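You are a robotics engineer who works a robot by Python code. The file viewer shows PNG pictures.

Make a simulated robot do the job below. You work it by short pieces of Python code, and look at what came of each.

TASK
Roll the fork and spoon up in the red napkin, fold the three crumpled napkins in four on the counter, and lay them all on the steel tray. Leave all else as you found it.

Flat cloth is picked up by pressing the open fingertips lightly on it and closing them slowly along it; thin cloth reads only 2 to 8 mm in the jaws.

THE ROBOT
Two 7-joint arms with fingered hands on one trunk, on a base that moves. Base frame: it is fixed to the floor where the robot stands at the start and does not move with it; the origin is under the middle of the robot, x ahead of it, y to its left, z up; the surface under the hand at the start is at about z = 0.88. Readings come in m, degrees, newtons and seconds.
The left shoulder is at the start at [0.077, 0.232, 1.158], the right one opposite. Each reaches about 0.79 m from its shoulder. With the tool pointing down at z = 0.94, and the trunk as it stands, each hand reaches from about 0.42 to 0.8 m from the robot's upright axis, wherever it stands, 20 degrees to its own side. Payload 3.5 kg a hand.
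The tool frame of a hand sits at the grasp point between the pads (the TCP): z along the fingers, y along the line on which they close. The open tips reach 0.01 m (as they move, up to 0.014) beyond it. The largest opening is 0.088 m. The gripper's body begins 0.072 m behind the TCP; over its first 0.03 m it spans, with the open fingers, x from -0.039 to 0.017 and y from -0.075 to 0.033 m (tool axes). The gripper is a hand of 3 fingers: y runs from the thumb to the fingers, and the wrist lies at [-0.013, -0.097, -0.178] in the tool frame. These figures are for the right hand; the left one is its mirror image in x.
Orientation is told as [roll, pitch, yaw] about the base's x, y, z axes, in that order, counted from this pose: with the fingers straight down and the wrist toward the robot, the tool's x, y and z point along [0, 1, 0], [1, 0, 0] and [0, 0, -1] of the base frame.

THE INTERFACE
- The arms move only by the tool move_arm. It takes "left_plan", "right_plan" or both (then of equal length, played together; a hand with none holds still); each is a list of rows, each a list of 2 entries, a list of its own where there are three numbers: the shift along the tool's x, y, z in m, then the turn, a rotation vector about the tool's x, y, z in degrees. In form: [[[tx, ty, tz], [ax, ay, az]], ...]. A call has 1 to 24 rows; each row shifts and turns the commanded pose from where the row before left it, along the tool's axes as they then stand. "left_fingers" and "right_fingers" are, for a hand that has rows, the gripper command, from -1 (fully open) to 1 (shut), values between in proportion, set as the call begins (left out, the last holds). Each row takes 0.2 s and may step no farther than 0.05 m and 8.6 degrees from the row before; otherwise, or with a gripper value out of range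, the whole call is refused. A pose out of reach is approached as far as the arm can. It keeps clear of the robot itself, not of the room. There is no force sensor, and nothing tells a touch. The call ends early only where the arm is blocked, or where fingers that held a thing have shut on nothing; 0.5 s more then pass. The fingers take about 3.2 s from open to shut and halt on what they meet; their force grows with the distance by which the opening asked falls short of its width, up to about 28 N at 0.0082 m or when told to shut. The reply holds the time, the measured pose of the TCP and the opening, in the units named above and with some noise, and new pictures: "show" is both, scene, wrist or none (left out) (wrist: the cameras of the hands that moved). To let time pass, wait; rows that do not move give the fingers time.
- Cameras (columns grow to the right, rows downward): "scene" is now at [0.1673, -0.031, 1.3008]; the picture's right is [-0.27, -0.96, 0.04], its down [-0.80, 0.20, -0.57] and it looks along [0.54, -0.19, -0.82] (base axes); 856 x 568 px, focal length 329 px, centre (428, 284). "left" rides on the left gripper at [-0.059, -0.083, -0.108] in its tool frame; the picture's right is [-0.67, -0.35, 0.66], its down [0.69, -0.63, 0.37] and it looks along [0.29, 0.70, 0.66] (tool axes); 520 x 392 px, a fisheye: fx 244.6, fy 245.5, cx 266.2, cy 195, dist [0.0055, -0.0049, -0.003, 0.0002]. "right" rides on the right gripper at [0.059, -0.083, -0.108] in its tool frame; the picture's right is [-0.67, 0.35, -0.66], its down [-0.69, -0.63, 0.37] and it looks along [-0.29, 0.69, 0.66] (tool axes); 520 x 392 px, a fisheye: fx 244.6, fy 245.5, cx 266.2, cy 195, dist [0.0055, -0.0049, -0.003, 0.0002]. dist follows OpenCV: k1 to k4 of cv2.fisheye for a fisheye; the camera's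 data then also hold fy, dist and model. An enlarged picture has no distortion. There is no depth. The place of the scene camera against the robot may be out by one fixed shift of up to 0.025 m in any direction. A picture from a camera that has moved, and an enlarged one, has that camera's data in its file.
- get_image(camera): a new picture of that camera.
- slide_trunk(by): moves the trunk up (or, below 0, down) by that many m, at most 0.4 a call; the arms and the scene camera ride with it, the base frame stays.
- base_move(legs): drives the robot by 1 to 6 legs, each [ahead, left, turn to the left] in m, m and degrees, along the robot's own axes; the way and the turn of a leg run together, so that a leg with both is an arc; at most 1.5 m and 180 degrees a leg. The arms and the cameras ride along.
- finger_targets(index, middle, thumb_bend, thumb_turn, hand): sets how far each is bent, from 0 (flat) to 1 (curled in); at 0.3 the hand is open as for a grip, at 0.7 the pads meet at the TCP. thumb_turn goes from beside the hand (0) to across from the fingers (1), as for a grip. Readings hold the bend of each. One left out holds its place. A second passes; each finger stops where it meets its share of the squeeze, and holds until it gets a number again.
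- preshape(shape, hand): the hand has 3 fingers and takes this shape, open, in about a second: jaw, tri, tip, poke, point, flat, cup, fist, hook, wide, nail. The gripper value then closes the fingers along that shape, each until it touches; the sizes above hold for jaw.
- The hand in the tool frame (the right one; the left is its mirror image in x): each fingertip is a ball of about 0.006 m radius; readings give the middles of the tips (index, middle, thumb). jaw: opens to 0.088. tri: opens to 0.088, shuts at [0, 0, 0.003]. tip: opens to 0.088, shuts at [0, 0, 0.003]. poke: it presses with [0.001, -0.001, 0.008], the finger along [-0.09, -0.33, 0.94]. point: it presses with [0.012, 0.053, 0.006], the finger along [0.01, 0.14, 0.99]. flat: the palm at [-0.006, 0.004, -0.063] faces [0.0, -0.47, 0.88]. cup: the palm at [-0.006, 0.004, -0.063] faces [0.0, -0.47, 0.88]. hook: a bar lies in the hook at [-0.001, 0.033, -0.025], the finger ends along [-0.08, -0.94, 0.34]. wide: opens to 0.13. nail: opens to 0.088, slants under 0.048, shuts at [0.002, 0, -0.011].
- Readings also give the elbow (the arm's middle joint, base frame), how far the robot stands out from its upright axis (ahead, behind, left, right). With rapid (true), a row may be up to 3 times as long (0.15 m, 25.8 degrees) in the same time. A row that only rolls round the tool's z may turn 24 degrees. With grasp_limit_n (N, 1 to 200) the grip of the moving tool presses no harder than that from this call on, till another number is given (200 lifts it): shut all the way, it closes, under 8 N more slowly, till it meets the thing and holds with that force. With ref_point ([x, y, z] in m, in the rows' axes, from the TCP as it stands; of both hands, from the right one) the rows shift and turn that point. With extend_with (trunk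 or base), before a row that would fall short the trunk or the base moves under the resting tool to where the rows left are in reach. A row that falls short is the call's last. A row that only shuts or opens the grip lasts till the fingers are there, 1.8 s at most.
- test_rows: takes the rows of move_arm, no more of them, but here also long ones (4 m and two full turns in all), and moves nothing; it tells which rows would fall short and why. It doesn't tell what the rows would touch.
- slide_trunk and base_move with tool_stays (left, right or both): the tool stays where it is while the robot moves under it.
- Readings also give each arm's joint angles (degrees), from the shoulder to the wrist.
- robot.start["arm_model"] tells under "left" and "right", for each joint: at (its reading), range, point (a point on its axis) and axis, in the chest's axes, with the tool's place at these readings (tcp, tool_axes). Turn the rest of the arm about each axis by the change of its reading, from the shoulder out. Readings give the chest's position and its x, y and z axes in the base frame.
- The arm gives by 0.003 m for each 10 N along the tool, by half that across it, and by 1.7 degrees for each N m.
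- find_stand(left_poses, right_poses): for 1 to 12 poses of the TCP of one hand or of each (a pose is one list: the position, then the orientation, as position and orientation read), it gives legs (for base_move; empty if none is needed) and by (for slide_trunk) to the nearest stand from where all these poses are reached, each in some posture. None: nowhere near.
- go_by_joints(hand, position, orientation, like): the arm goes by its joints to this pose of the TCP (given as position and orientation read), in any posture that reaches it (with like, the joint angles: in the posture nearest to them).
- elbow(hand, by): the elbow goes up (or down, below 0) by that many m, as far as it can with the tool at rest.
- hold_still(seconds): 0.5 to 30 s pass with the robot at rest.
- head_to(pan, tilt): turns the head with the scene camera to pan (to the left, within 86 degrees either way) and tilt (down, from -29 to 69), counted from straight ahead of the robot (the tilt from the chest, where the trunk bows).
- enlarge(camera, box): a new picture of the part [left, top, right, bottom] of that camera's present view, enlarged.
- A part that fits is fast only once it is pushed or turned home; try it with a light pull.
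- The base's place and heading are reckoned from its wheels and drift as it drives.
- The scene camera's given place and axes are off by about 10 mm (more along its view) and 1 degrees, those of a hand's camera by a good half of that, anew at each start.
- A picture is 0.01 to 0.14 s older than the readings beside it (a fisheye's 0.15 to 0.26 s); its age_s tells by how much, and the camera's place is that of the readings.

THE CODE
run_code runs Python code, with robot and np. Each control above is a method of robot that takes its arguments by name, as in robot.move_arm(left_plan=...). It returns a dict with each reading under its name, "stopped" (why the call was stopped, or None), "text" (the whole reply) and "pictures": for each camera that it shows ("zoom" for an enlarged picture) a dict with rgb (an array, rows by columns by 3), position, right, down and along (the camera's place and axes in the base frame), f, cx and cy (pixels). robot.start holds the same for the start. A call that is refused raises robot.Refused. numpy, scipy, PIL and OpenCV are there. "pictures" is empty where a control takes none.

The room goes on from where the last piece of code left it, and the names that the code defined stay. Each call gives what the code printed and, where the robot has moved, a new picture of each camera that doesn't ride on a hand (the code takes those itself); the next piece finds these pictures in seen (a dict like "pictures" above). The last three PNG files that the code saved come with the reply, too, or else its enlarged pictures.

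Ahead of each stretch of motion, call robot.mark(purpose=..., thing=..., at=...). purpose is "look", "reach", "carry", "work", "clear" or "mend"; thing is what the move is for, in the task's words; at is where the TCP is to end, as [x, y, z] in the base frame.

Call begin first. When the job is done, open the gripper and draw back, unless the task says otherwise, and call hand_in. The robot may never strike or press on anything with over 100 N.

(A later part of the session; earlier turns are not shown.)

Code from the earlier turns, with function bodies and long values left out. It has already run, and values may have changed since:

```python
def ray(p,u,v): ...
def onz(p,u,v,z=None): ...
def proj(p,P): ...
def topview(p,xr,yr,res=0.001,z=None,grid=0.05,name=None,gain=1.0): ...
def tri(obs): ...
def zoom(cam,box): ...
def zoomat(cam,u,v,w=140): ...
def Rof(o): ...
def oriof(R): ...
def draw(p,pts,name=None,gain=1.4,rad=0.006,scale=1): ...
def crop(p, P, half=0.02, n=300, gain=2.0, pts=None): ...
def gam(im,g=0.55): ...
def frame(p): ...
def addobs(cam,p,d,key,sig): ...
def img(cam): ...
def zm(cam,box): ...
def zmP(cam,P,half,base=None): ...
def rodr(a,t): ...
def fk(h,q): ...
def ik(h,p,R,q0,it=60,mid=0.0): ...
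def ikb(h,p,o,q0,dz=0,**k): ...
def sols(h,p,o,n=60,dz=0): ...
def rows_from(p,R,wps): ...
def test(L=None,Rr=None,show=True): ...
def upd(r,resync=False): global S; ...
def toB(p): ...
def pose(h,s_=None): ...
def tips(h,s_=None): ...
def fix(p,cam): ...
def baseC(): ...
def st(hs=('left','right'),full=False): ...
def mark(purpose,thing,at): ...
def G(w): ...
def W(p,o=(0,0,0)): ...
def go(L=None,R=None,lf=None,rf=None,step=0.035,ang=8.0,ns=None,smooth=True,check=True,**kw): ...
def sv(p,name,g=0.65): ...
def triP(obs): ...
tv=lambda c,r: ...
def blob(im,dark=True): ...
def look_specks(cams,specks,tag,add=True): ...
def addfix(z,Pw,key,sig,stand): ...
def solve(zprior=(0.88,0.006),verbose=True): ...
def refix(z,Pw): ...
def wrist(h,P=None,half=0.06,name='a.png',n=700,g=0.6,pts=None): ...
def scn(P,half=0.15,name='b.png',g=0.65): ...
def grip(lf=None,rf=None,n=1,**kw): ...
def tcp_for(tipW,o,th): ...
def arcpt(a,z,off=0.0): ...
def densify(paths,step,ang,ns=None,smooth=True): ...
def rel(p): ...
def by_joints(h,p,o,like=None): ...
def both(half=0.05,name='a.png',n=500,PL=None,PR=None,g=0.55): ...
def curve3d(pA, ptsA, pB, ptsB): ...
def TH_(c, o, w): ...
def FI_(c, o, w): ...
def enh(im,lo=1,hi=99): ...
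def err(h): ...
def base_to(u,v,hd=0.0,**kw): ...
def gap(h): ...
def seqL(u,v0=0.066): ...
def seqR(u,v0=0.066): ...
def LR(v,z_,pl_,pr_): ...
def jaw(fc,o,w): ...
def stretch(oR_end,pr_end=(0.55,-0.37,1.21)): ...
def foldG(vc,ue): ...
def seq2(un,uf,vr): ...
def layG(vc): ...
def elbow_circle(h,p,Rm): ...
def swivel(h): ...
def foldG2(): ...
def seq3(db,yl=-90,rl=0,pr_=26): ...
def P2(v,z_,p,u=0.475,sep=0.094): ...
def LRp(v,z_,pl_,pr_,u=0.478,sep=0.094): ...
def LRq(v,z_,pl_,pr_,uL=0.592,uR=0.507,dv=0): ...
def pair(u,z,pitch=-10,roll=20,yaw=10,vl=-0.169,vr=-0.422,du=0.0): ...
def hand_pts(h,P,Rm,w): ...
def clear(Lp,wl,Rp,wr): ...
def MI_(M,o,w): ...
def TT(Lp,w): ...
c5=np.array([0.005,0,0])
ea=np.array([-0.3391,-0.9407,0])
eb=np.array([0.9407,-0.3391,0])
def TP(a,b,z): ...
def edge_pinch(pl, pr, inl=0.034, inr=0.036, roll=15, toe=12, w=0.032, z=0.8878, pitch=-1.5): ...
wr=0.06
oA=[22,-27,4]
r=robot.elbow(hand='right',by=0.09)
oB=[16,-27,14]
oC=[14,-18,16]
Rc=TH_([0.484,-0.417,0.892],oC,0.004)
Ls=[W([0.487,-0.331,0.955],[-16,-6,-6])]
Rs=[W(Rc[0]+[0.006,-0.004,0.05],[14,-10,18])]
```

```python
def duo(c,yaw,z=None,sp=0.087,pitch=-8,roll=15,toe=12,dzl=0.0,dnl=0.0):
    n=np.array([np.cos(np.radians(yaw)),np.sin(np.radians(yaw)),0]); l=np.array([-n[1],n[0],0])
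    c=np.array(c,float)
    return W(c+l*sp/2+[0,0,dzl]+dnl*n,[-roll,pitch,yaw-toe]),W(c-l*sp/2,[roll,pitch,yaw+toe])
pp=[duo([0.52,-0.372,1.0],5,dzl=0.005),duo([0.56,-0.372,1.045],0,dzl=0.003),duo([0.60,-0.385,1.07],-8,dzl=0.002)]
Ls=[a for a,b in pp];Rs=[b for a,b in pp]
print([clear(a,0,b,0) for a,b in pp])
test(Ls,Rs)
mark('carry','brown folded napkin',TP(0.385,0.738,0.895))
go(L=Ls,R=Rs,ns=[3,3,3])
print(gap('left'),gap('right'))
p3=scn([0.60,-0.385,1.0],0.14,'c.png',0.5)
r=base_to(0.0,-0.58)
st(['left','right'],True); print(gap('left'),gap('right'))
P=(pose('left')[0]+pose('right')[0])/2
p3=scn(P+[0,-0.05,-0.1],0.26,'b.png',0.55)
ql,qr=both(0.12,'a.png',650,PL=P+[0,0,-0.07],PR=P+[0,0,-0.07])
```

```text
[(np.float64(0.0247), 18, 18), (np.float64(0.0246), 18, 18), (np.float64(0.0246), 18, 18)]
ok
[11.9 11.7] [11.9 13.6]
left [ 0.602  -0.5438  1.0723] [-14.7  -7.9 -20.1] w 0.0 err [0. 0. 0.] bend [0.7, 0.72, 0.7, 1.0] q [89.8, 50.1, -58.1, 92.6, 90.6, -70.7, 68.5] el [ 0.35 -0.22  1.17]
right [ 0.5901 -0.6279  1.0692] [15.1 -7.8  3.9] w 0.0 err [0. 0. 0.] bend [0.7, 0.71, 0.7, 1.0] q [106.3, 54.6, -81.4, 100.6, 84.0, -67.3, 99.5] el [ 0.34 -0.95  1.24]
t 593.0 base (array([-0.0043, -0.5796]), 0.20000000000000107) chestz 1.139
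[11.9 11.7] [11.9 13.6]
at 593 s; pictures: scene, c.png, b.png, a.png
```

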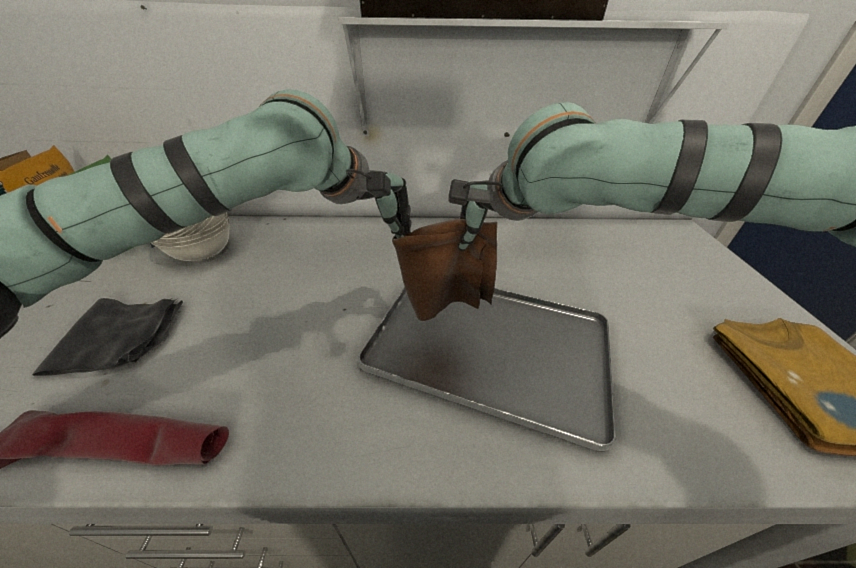

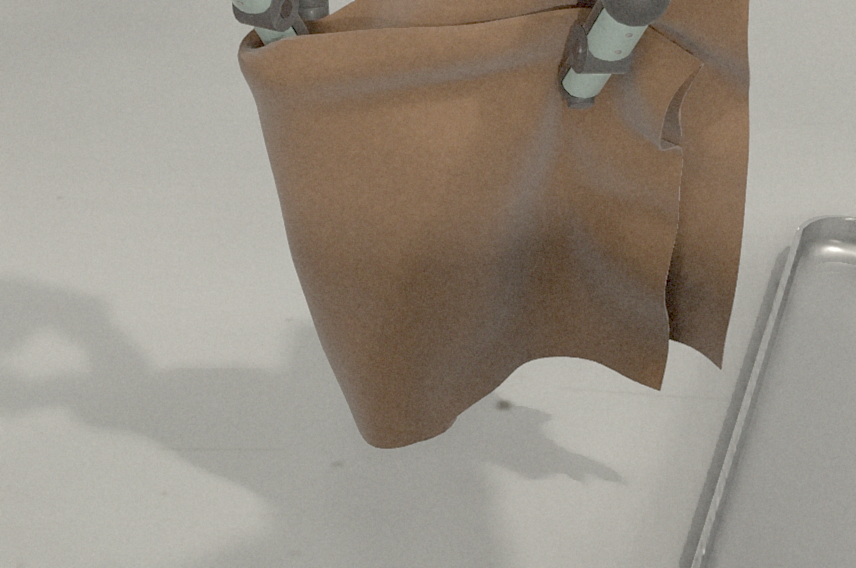

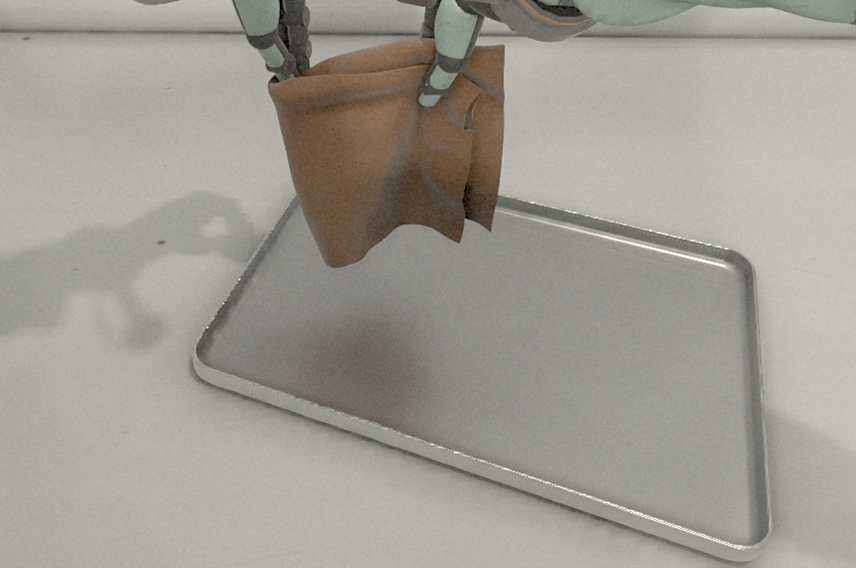

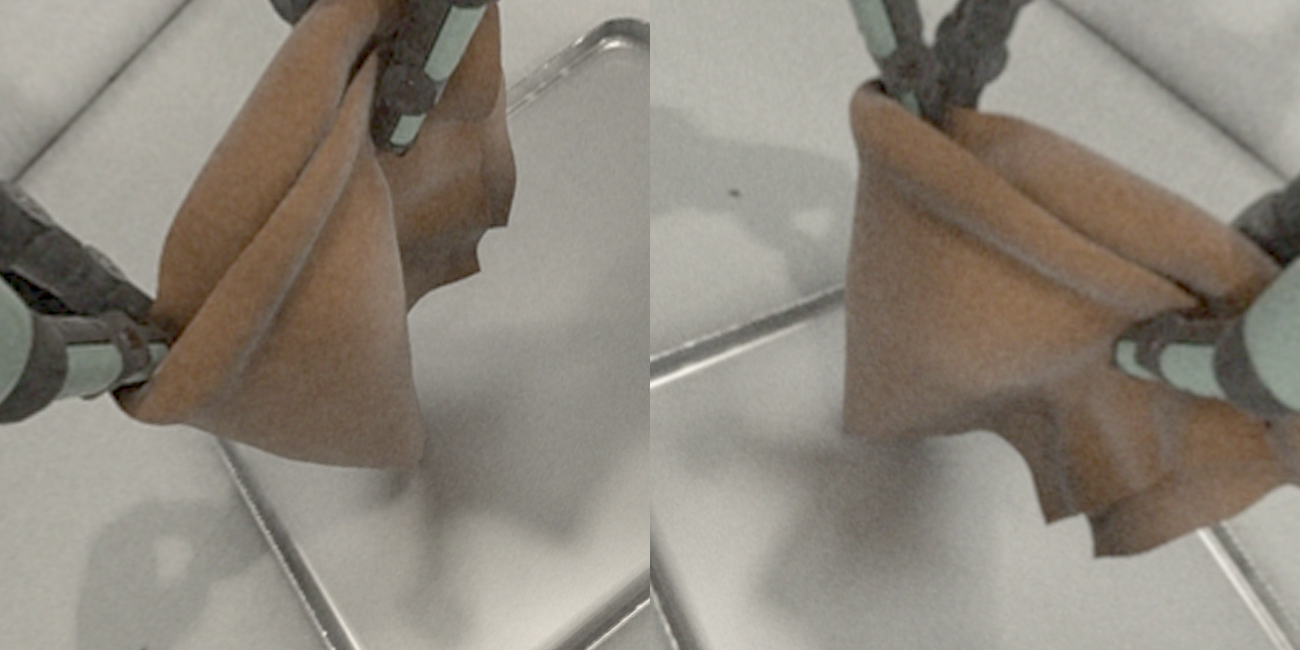

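```python
def ab(p): return (round(float(p@ea),4),round(float(p@eb),4),round(float(p[2]),4))
for nm,obs in (('fold corner',[(p3,333,267),(ql,418,465),(qr,845-650,433)]),('bottom corner',[(p3,460,242),(ql,480,271),(qr,1046-650,523)]),('top corner',[(p3,491,232),(ql,509,225),(qr,1096-650,556)])):
    p_,res=tri(obs); print(nm,p_,ab(p_),res)
print('hands',ab(pose('left')[0]),ab(pose('right')[0]))
for nm,pts in (('near',((260,387),(450,456),(700,540))),('left',((215,315),(280,222))),('far',((540,205),(700,241))),('right',((759,300),(770,500)))):
    print(nm,[ab(onz(p3,x,y,0.899)-c5) for x,y in pts])
print('floor',[ab(onz(p3,x,y,0.883)-c5) for x,y in ((560,228),(700,262),(745,300),(750,500),(230,325))])
```

```text
fold corner [ 0.5525 -0.5686  0.9429] (0.3475, 0.7126, 0.9429) [0.0026 0.0006 0.0032]
bottom corner [ 0.5754 -0.6589  0.9489] (0.4247, 0.7647, 0.9489) [0.0009 0.0006 0.0012]
top corner [ 0.5723 -0.6789  0.9622] (0.4446, 0.7686, 0.9622) [0.0006 0.0013 0.0017]
hands (0.3074, 0.7507, 1.0723) (0.3905, 0.768, 1.0692)
near [(0.3257, 0.6254, 0.899), (0.4586, 0.6218, 0.899), (0.6061, 0.6218, 0.899)]
left [(0.2673, 0.6703, 0.899), (0.27, 0.7801, 0.899)]
far [(0.4726, 0.8817, 0.899), (0.6044, 0.8842, 0.899)]
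right [(0.6472, 0.8316, 0.899), (0.6453, 0.662, 0.899)]
floor [(0.4936, 0.8767, 0.883), (0.6092, 0.8769, 0.883), (0.643, 0.8451, 0.883), (0.6398, 0.6687, 0.883), (0.2746, 0.6771, 0.883)]
at 593 s; pictures: none, as the robot has not moved
```

```python
YT=-19.8
def lay_pose(ac,b,z,sp,pl,pr,yl,yr,rl=15,rr=15,dzl=0.0,dbl=0.0):
    return W(TP(ac-sp/2,b+dbl,z+dzl),[-rl,pl,YT-yl]),W(TP(ac+sp/2,b,z),[rr,pr,YT+yr])
ac=0.346; sp=0.095
pp=[lay_pose(ac,0.83,1.06,sp,-18,-12,20,12),lay_pose(ac,0.872,1.03,sp,-24,-15,24,12),lay_pose(ac,0.862,1.005,sp,-24,-15,24,12),lay_pose(ac,0.82,0.992,sp,-24,-16,22,12),lay_pose(ac,0.765,0.972,sp,-22,-18,20,12)]
Ls=[a for a,b in pp];Rs=[b for a,b in pp]
print([clear(a,0,b,0) for a,b in pp])
pp2=[lay_pose(ac,0.715,0.94,sp,-18,-18,16,12),lay_pose(ac,0.684,0.91,sp,-10,-12,14,12),lay_pose(ac,0.674,0.896,sp,-5,-8,12,12)]
test(Ls+[a for a,b in pp2],Rs+[b for a,b in pp2])
```

```text
[(np.float64(0.0575), 18, 18), (np.float64(0.0666), 0, 0), (np.float64(0.0666), 0, 0), (np.float64(0.0667), 0, 0), (np.float64(0.0611), 18, 18)]
ok
at 593 s; pictures: scene
```

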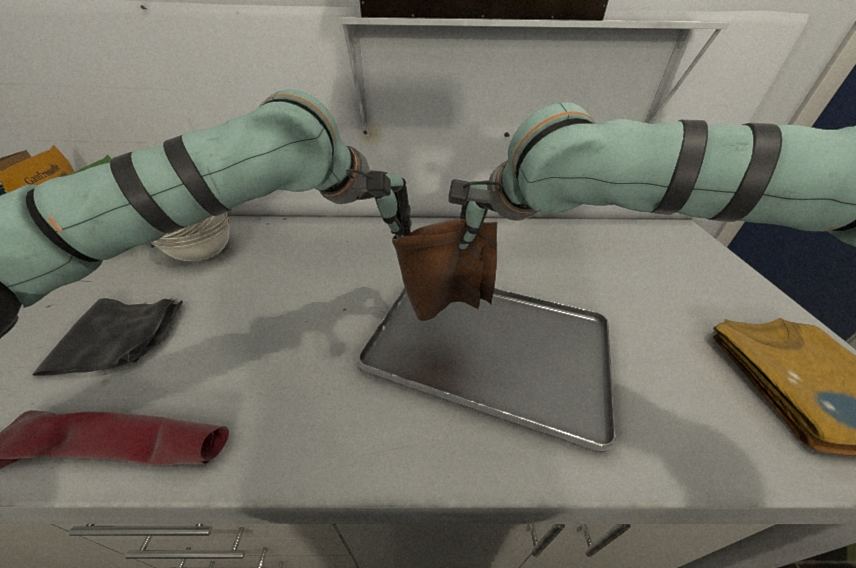

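```python
go(L=Ls,R=Rs,ns=[4,3,2,3,3])
st(['left','right'],True); print(gap('left'),gap('right'))
P=TP(0.36,0.80,0.91)
p3=scn(P,0.14,'b.png',0.55)
ql,qr=both(0.11,'a.png',650,PL=P,PR=P)
```

```text
left [ 0.618  -0.5383  0.9721] [-15.2 -22.1 -39.9] w 0.0 err [-0.4  1.9  0.1] bend [0.7, 0.72, 0.7, 1.0] q [67.6, 45.4, -48.1, 86.8, 90.8, -44.9, 19.1] el [ 0.32 -0.2   1.06]
right [ 0.586  -0.6278  0.9727] [ 15.  -17.8  -7.8] w 0.0 err [-0.2  1.8  0.7] bend [0.7, 0.71, 0.7, 1.0] q [95.1, 48.5, -86.3, 108.9, 54.9, -81.2, 133.3] el [ 0.35 -0.93  1.17]
t 597.3 base (array([-0.0042, -0.5794]), 0.20000000000000107) chestz 1.1391
[11.7 11.4] [11.9 13.6]
at 597 s; pictures: scene, b.png, a.png
```

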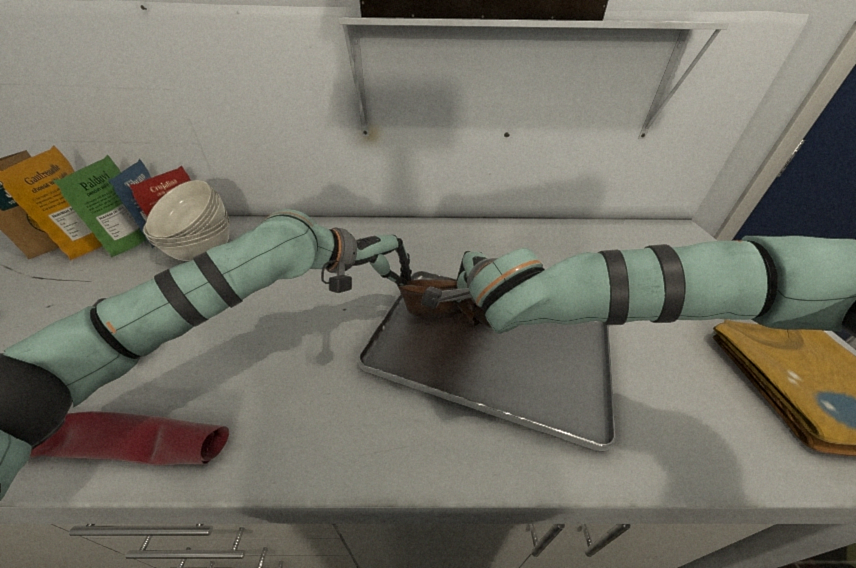

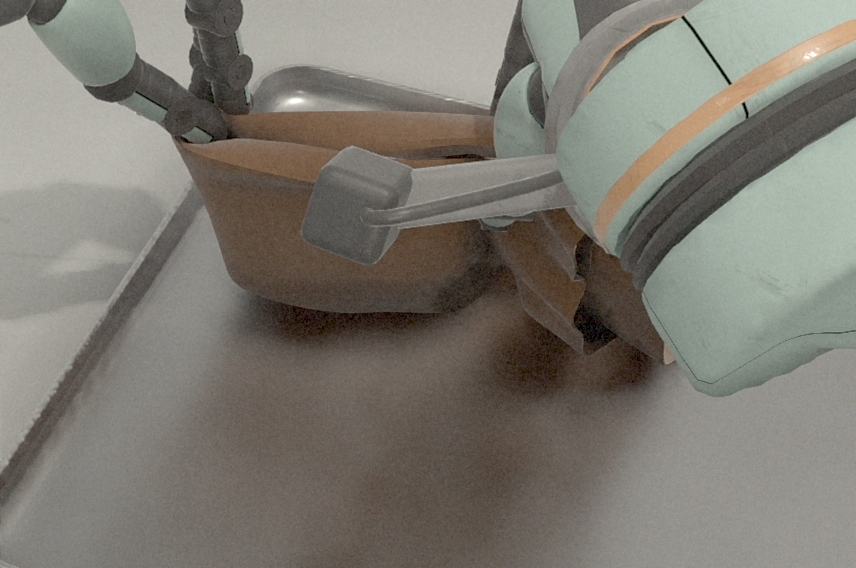

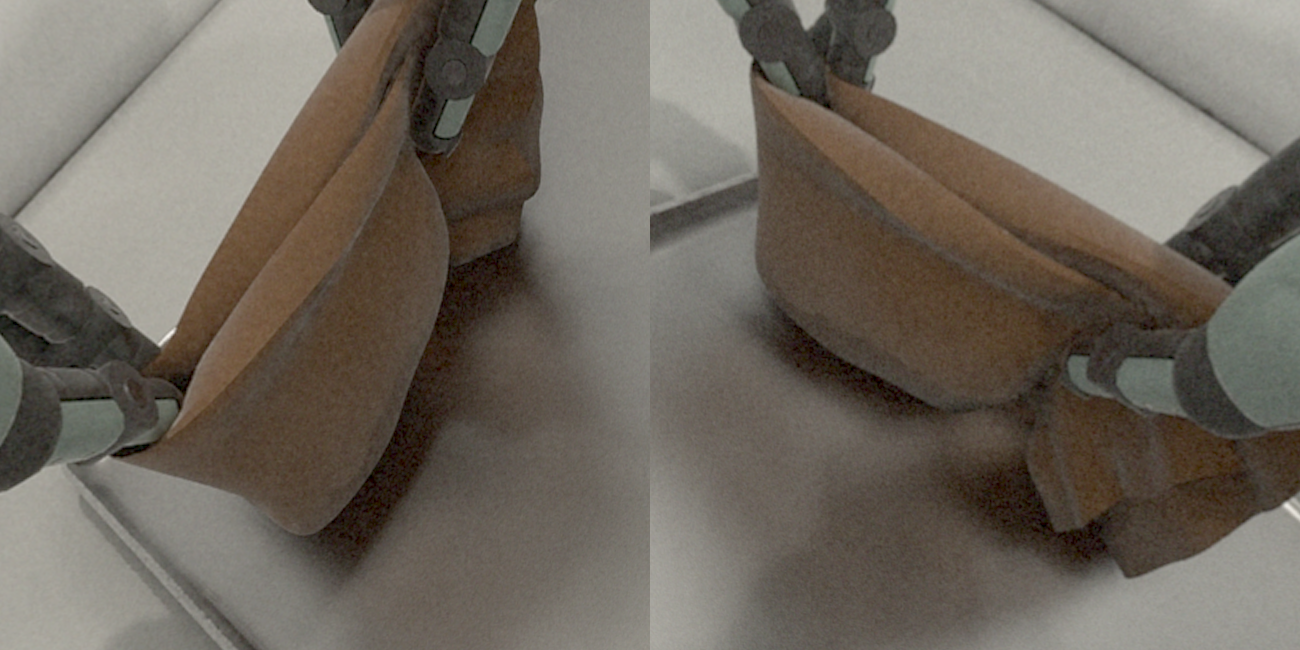

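```python
for nm,obs in (('bottom',[(p3,584,352),(qr,1058-650,530),(ql,519,243)]),('bottom2',[(p3,584,352),(qr,1058-650,530)]),('top',[(p3,667,364),(qr,1128-650,577)]),('left bend',[(p3,236,283),(ql,300,535),(qr,760-650,278)])):
    p_,res=tri(obs); print(nm,ab(p_),res)
print(ab(pose('left')[0]),ab(pose('right')[0]))
P=TP(0.42,0.77,0.91)
qr,im=wrist('right',P,0.06,'a.png',800,0.35)
ql,im=wrist('left',P,0.06,'c.png',800,0.35)
p3=scn(P,0.07,'b.png',0.4)
```

```text
bottom (0.4226, 0.7676, 0.902) [0.0034 0.0006 0.0039]
bottom2 (0.4227, 0.7669, 0.9057) [0.0014 0.0014]
top (0.4491, 0.7758, 0.9017) [0.001 0.001]
left bend (0.3015, 0.7622, 0.8981) [0.0016 0.0005 0.002 ]
(0.2968, 0.7639, 0.9721) (0.3918, 0.7641, 0.9727)
at 597 s; pictures: a.png, c.png, b.png
```

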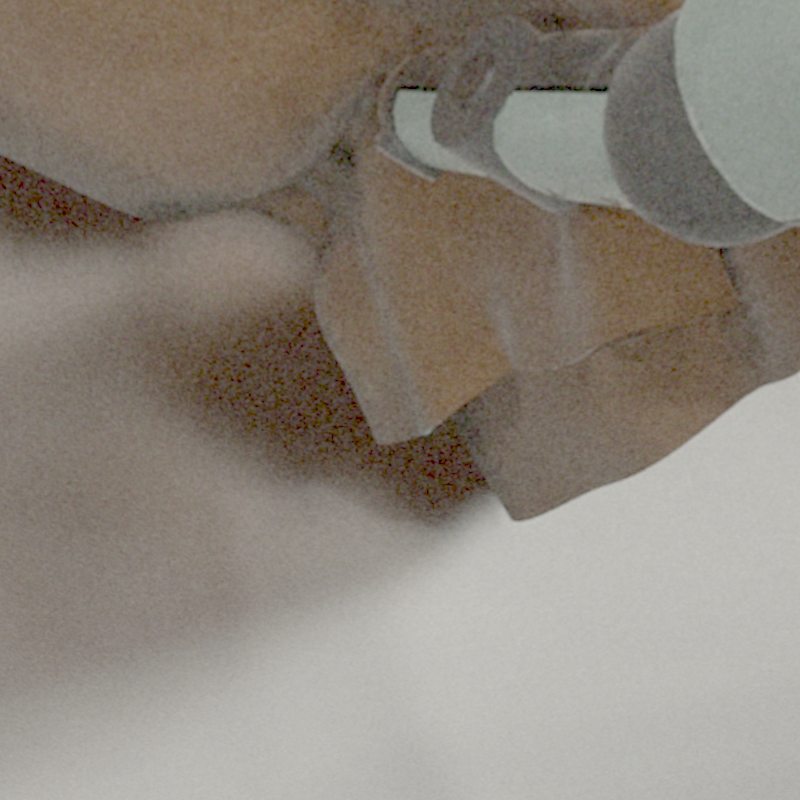

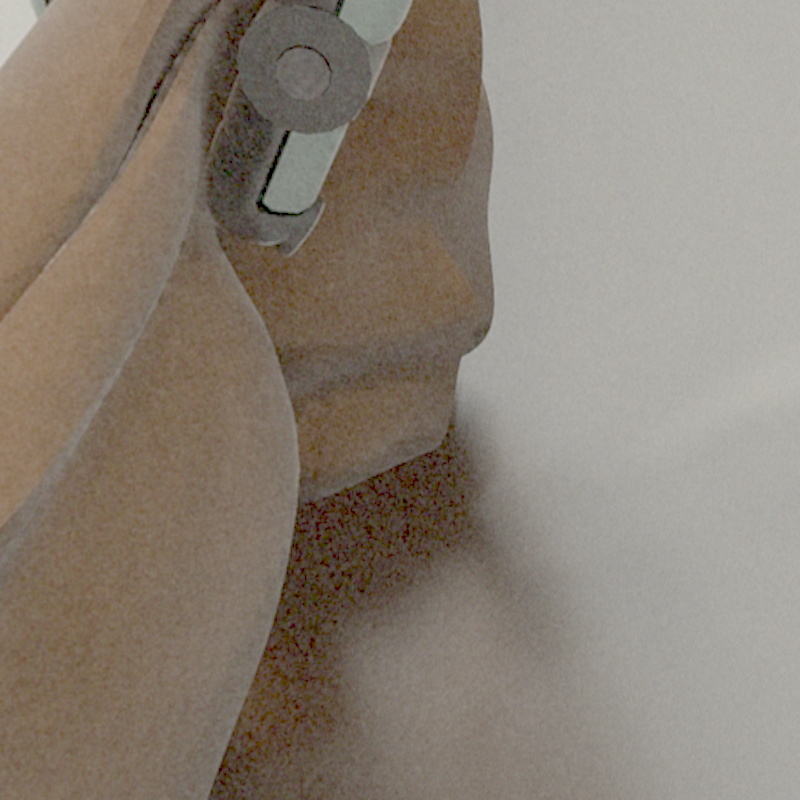

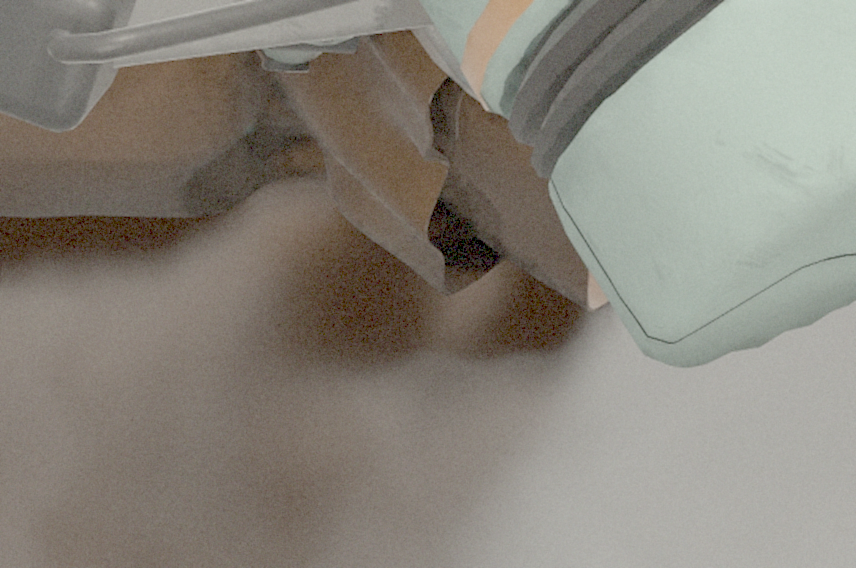

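```python
pp2=[lay_pose(ac,0.715,0.942,sp,-18,-20,16,14),lay_pose(ac,0.684,0.913,sp,-10,-14,14,14),lay_pose(ac,0.674,0.898,sp,-5,-9,12,13,dbl=0.002)]
go(L=[a for a,b in pp2],R=[b for a,b in pp2],ns=[3,3,2])
st(['left','right'],True); print(gap('left'),gap('right'))
print([ab(t) for t in tips('left')],[ab(t) for t in tips('right')])
P=TP(0.36,0.72,0.89)
p3=scn(P,0.14,'b.png',0.55)
ql,qr=both(0.10,'a.png',650,PL=P,PR=P)
```

```text
left [ 0.5344 -0.5089  0.8984] [-15.2  -4.8 -31.9] w 0.0 err [-0.3  1.1  0.4] bend [0.7, 0.72, 0.7, 1.0] q [63.0, 52.3, -54.8, 103.8, 79.2, -58.3, 51.3] el [ 0.3  -0.17  1.05]
right [ 0.5002 -0.5969  0.8994] [14.6 -9.1 -6.8] w 0.0 err [-0.4  1.8  1.4] bend [0.7, 0.72, 0.7, 1.0] q [88.8, 42.4, -88.1, 117.2, 57.6, -91.7, 145.2] el [ 0.36 -0.92  1.13]
t 599.9 base (array([-0.0042, -0.5794]), 0.20000000000000107) chestz 1.1385
[12.5 11.3] [12.5 13.4]
[(0.3015, 0.6787, 0.8964), (0.289, 0.6773, 0.8945), (0.2955, 0.6682, 0.8931)] [(0.3891, 0.6742, 0.8971), (0.3986, 0.6748, 0.8927), (0.393, 0.6627, 0.894)]
at 600 s; pictures: scene, b.png, a.png
```

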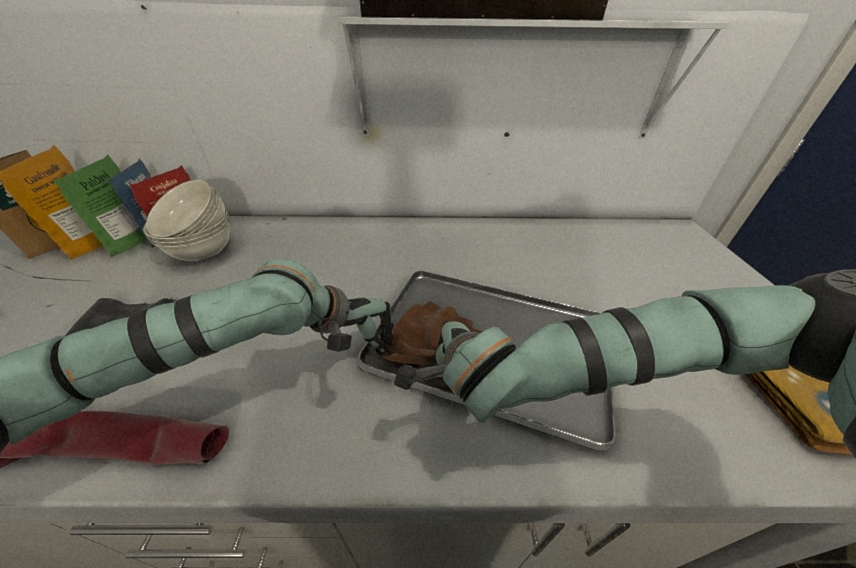

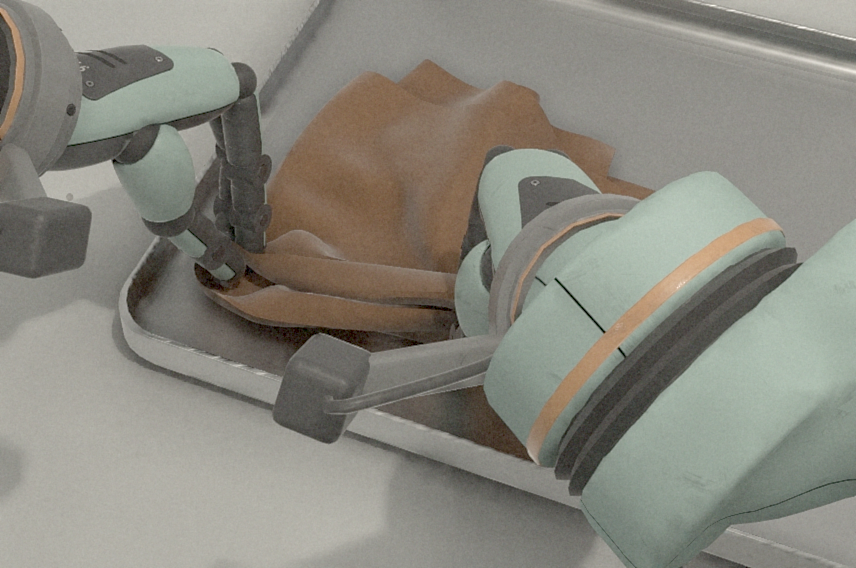

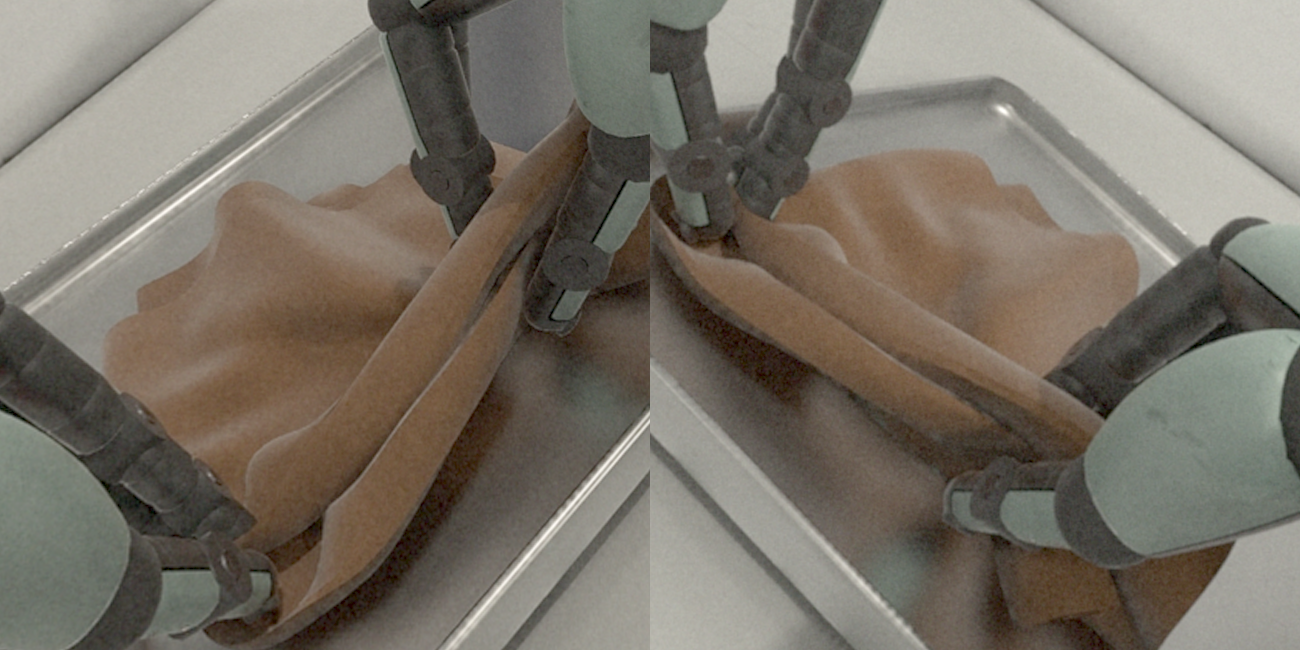

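```python
fL=TP(0.296,0.680,0.8935); fR=TP(0.395,0.677,0.8935)
oL1=[-14,4,YT-12]; oL2=[-12,22,YT-12]; oR1=[14,4,YT+13]; oR2=[12,22,YT+13]
Ls=[FI_(fL,oL1,0.02),FI_(fL,oL2,0.04)]; Rs=[FI_(fR,oR1,0.02),FI_(fR,oR2,0.04)]
for a,b,w_ in zip(Ls,Rs,(0.02,0.04)):
    print(clear(a,w_,b,w_),ab(a[0]+a[1]@np.array([0,-w_/2-0.006,0.002])),ab(b[0]+b[1]@np.array([0,-w_/2-0.006,0.002])))
test(Ls,Rs)
mark('clear','brown folded napkin',Rs[-1][0])
go(L=Ls,R=Rs,lf=G(0.04),rf=G(0.04),ns=[4,4],smooth=False)
print([ab(t) for t in tips('left')],[ab(t) for t in tips('right')])
P=TP(0.37,0.71,0.89)
p3=scn(P,0.14,'b.png',0.55)
ql,qr=both(0.11,'a.png',650,PL=P,PR=P)
```

```text
(np.float64(0.0311), 18, 18) (0.2891, 0.6486, 0.8967) (0.4024, 0.6458, 0.8967)
(np.float64(0.0058), 18, 18) (0.2858, 0.633, 0.914) (0.406, 0.6302, 0.914)
ok
[(0.3005, 0.6785, 0.8945), (0.2862, 0.681, 0.8911), (0.2843, 0.6314, 0.912)] [(0.3907, 0.6686, 0.8975), (0.4023, 0.6769, 0.892), (0.403, 0.6385, 0.9107)]
at 603 s; pictures: scene, b.png, a.png
```

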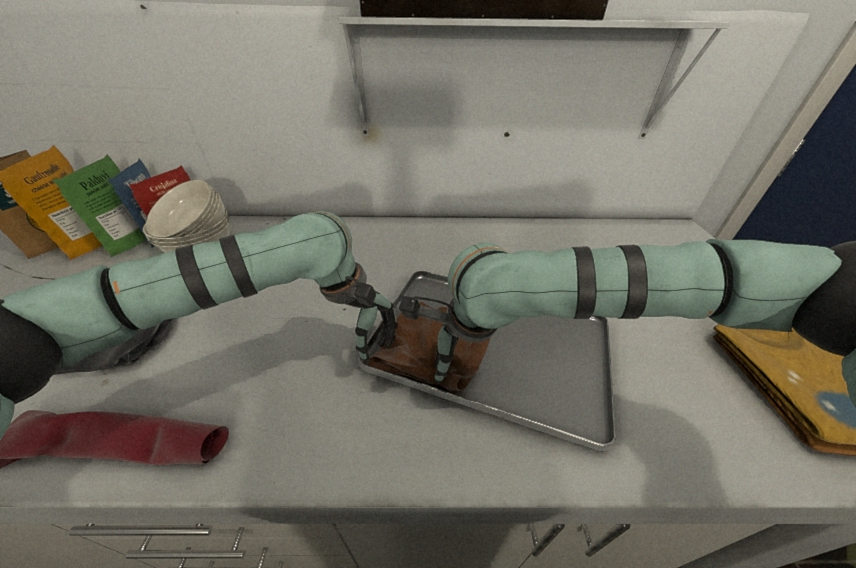

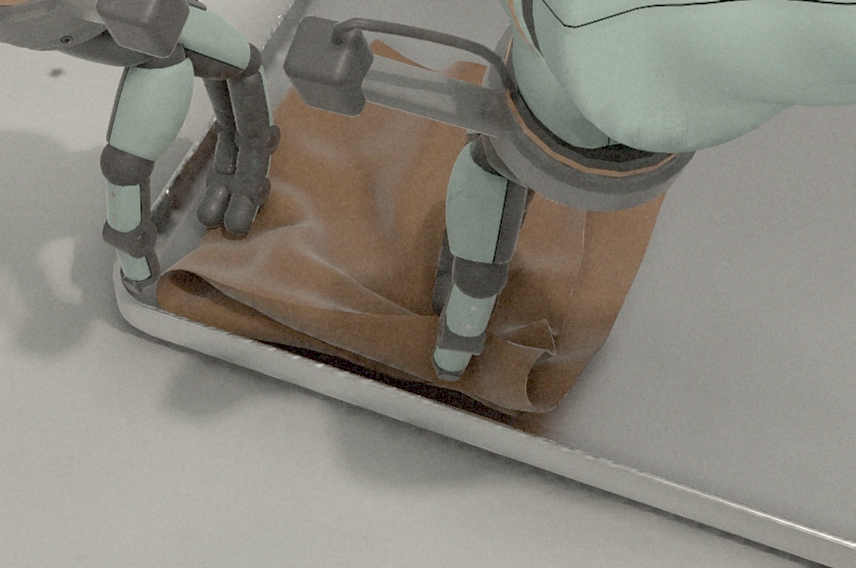

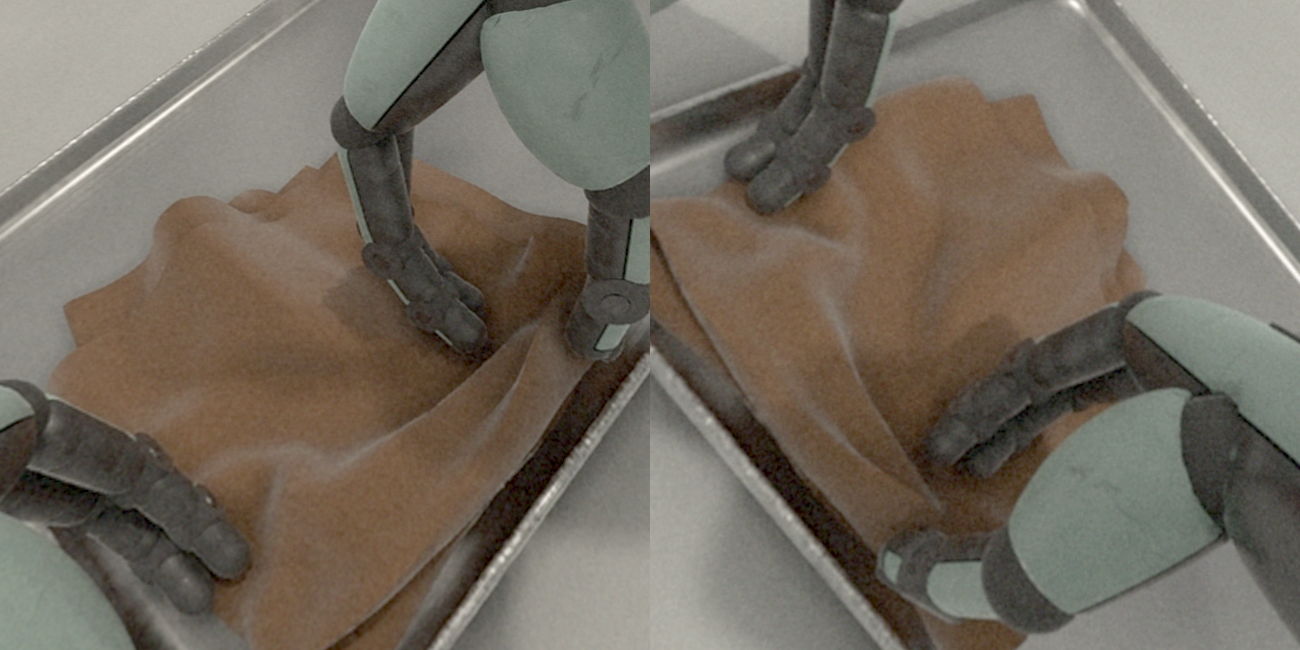

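```python
Ls=[FI_(fL+[0,0,0.03],[-14,18,YT-14],0.04),W(TP(0.275,0.70,0.985),[-16,0,YT-18])]
Rs=[FI_(fR+[0,0,0.03],[14,18,YT+15],0.04),W(TP(0.47,0.70,0.985),[16,0,YT+25])]
print([clear(a,0.04,b,0.04) for a,b in zip(Ls,Rs)])
go(L=Ls,R=Rs,ns=[2,4])
P=TP(0.37,0.72,0.89)
p3=scn(P,0.13,'b.png',0.55)
ql,qr=both(0.11,'a.png',650,PL=P,PR=P)
```

```text
[(np.float64(0.0248), 18, 18), (np.float64(0.1515), 0, 0)]
at 605 s; pictures: scene, b.png, a.png
```

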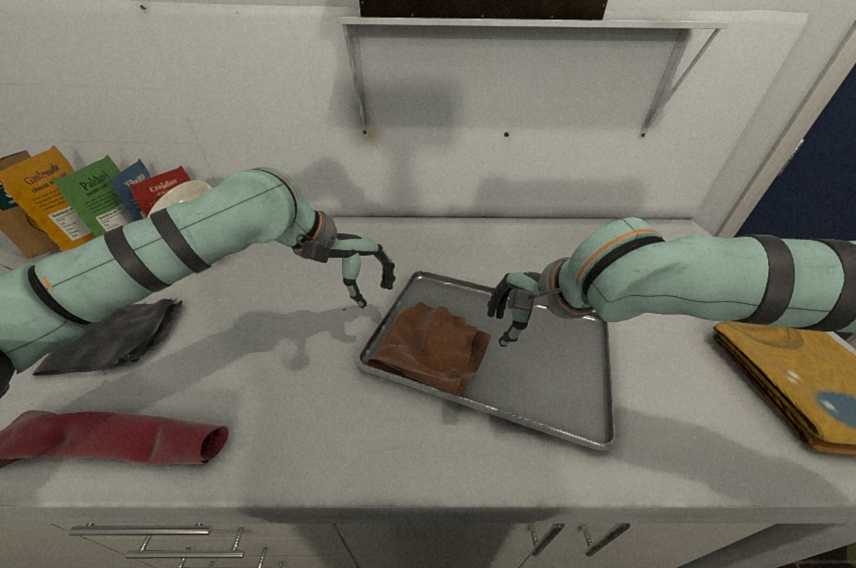

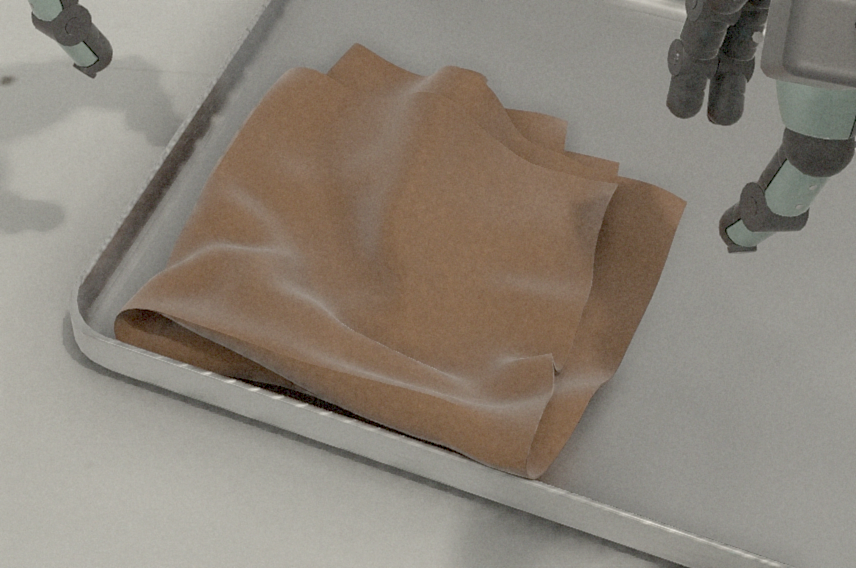

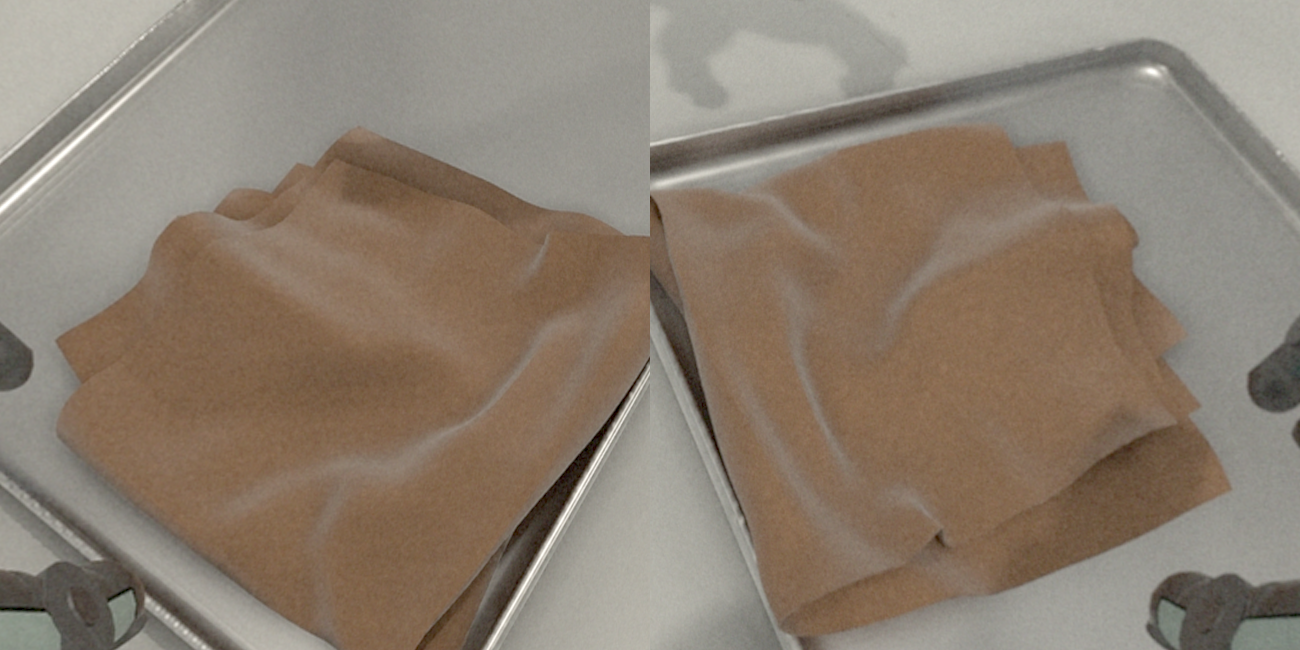

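```python
F_={'c1':[(p3,566,120),(qr,1186-650,331)],'c2':[(p3,619,162),(qr,1200-650,407),(ql,297,163)],'c3 top':[(p3,617,183),(qr,1175-650,425),(ql,336,157)],'c4':[(p3,686,203),(qr,1231-650,489),(ql,358,126)],
'inner fold':[(p3,357,43),(qr,1064-650,142),(ql,55,340)],'outer fold':[(p3,295,68),(qr,1000-650,130),(ql,57,425)],'crest':[(p3,450,67),(qr,1115-650,208),(ql,188,213)],'near right':[(p3,534,478),(qr,785-650,630)]}
for k,v in F_.items():
    p_,res=tri(v); print(k,ab(p_),res)
print('near left',ab(onz(p3,116,325,0.892)-c5))
tv=topview(p3,(0.44,0.70),(-0.72,-0.46),0.0004,z=0.888,grid=0.05,name='a.png',gain=1.0)
qz,im=wrist('right',TP(0.39,0.78,0.89),0.07,'c.png',700,0.45)
```

```text
c1 (0.4033, 0.7873, 0.8962) [0.0014 0.0014]
c2 (0.4276, 0.7772, 0.8896) [0.0028 0.0014 0.0018]
c3 top (0.4308, 0.7584, 0.8984) [0.0029 0.0018 0.0014]
c4 (0.4559, 0.7668, 0.8897) [0.002  0.0009 0.0015]
inner fold (0.3131, 0.792, 0.9016) [0.0025 0.0012 0.0014]
outer fold (0.2923, 0.7755, 0.8937) [0.0035 0.0011 0.0032]
crest (0.3643, 0.7657, 0.9289) [0.004  0.0029 0.0022]
near right (0.437, 0.6238, 0.9128) [0.0004 0.0004]
near left (0.2843, 0.6373, 0.892)
at 605 s; pictures: a.png, c.png
```

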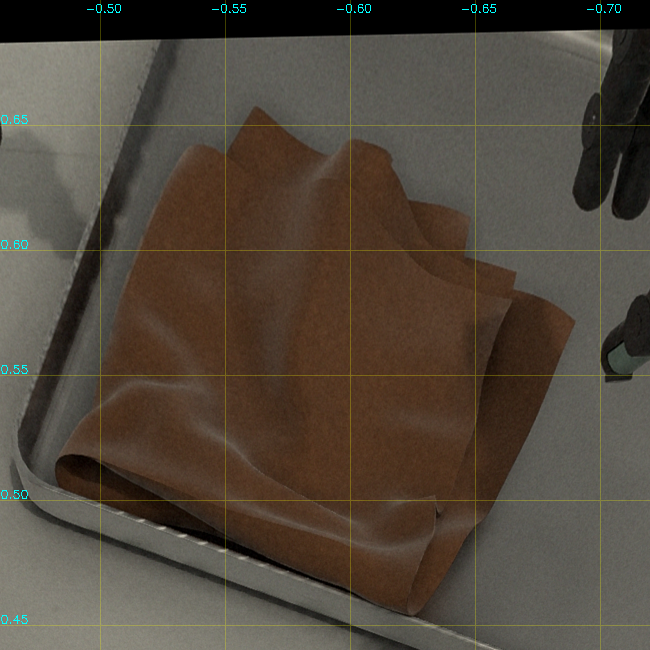

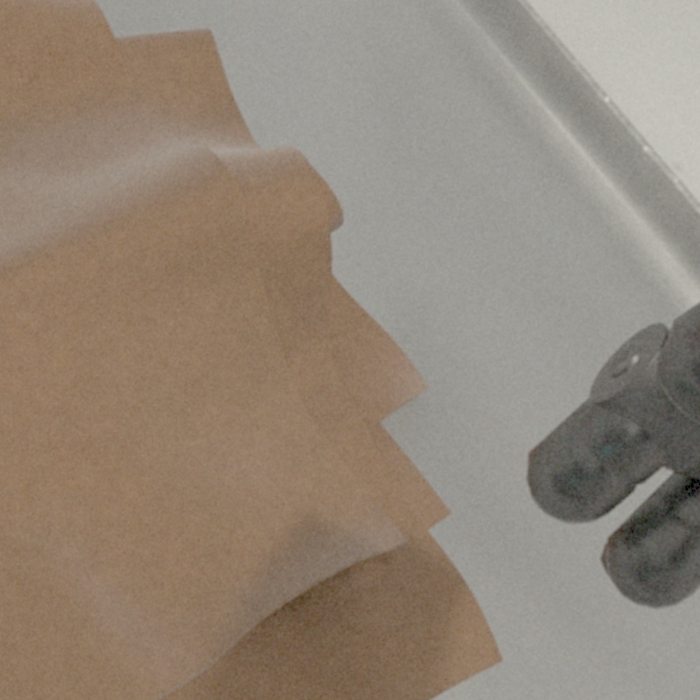

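```python
def MID(h,M,o,w):
    Rm=Rof(o); sx=0.009 if h=='left' else -0.009
    return (np.array(M)-Rm@np.array([sx,w/2+0.006,0.0035]),Rm)
wq=0.04; oL=[-18,20,YT-28]; oR=[18,20,YT+28]
eL=np.array([-0.0003,0.001,0]); eR=np.array([-0.0003,0.0015,0])
L_=lambda a,b,z: MID('left',TP(a,b,z)-eL,oL,wq)
R_=lambda a,b,z: MID('right',TP(a,b,z)-eR,oR,wq)
Ls=[L_(0.318,0.786,0.93),L_(0.321,0.784,0.8895)]; Rs=[R_(0.425,0.752,0.93),R_(0.421,0.752,0.890)]
print([clear(a,wq,b,wq) for a,b in zip(Ls,Rs)])
test(Ls+[L_(0.296,0.796,0.8895)],Rs+[R_(0.421,0.764,0.890)])
mark('mend','brown folded napkin',Ls[-1][0])
go(L=Ls[:1],R=Rs[:1],ns=[4])
P=TP(0.37,0.77,0.89)
ql,qr=both(0.075,'a.png',650,PL=P,PR=P)
for h,q_ in (('left',ql),('right',qr)):
    print(h,[ab(t) for t in tips(h)])
print(proj(ql,TP(0.321,0.784,0.89)),proj(qr,TP(0.421,0.752,0.89)))
```

```text
[(np.float64(0.066), 1, 2), (np.float64(0.059), 1, 2)]
ok
left [(0.3305, 0.7819, 0.9346), (0.3177, 0.7878, 0.9297), (0.3017, 0.7403, 0.9498)]
right [(0.4133, 0.7483, 0.9334), (0.4255, 0.754, 0.9295), (0.4418, 0.7065, 0.951)]
[161.4711 483.0487] [375.3749 558.8014]
at 607 s; pictures: scene, a.png
```

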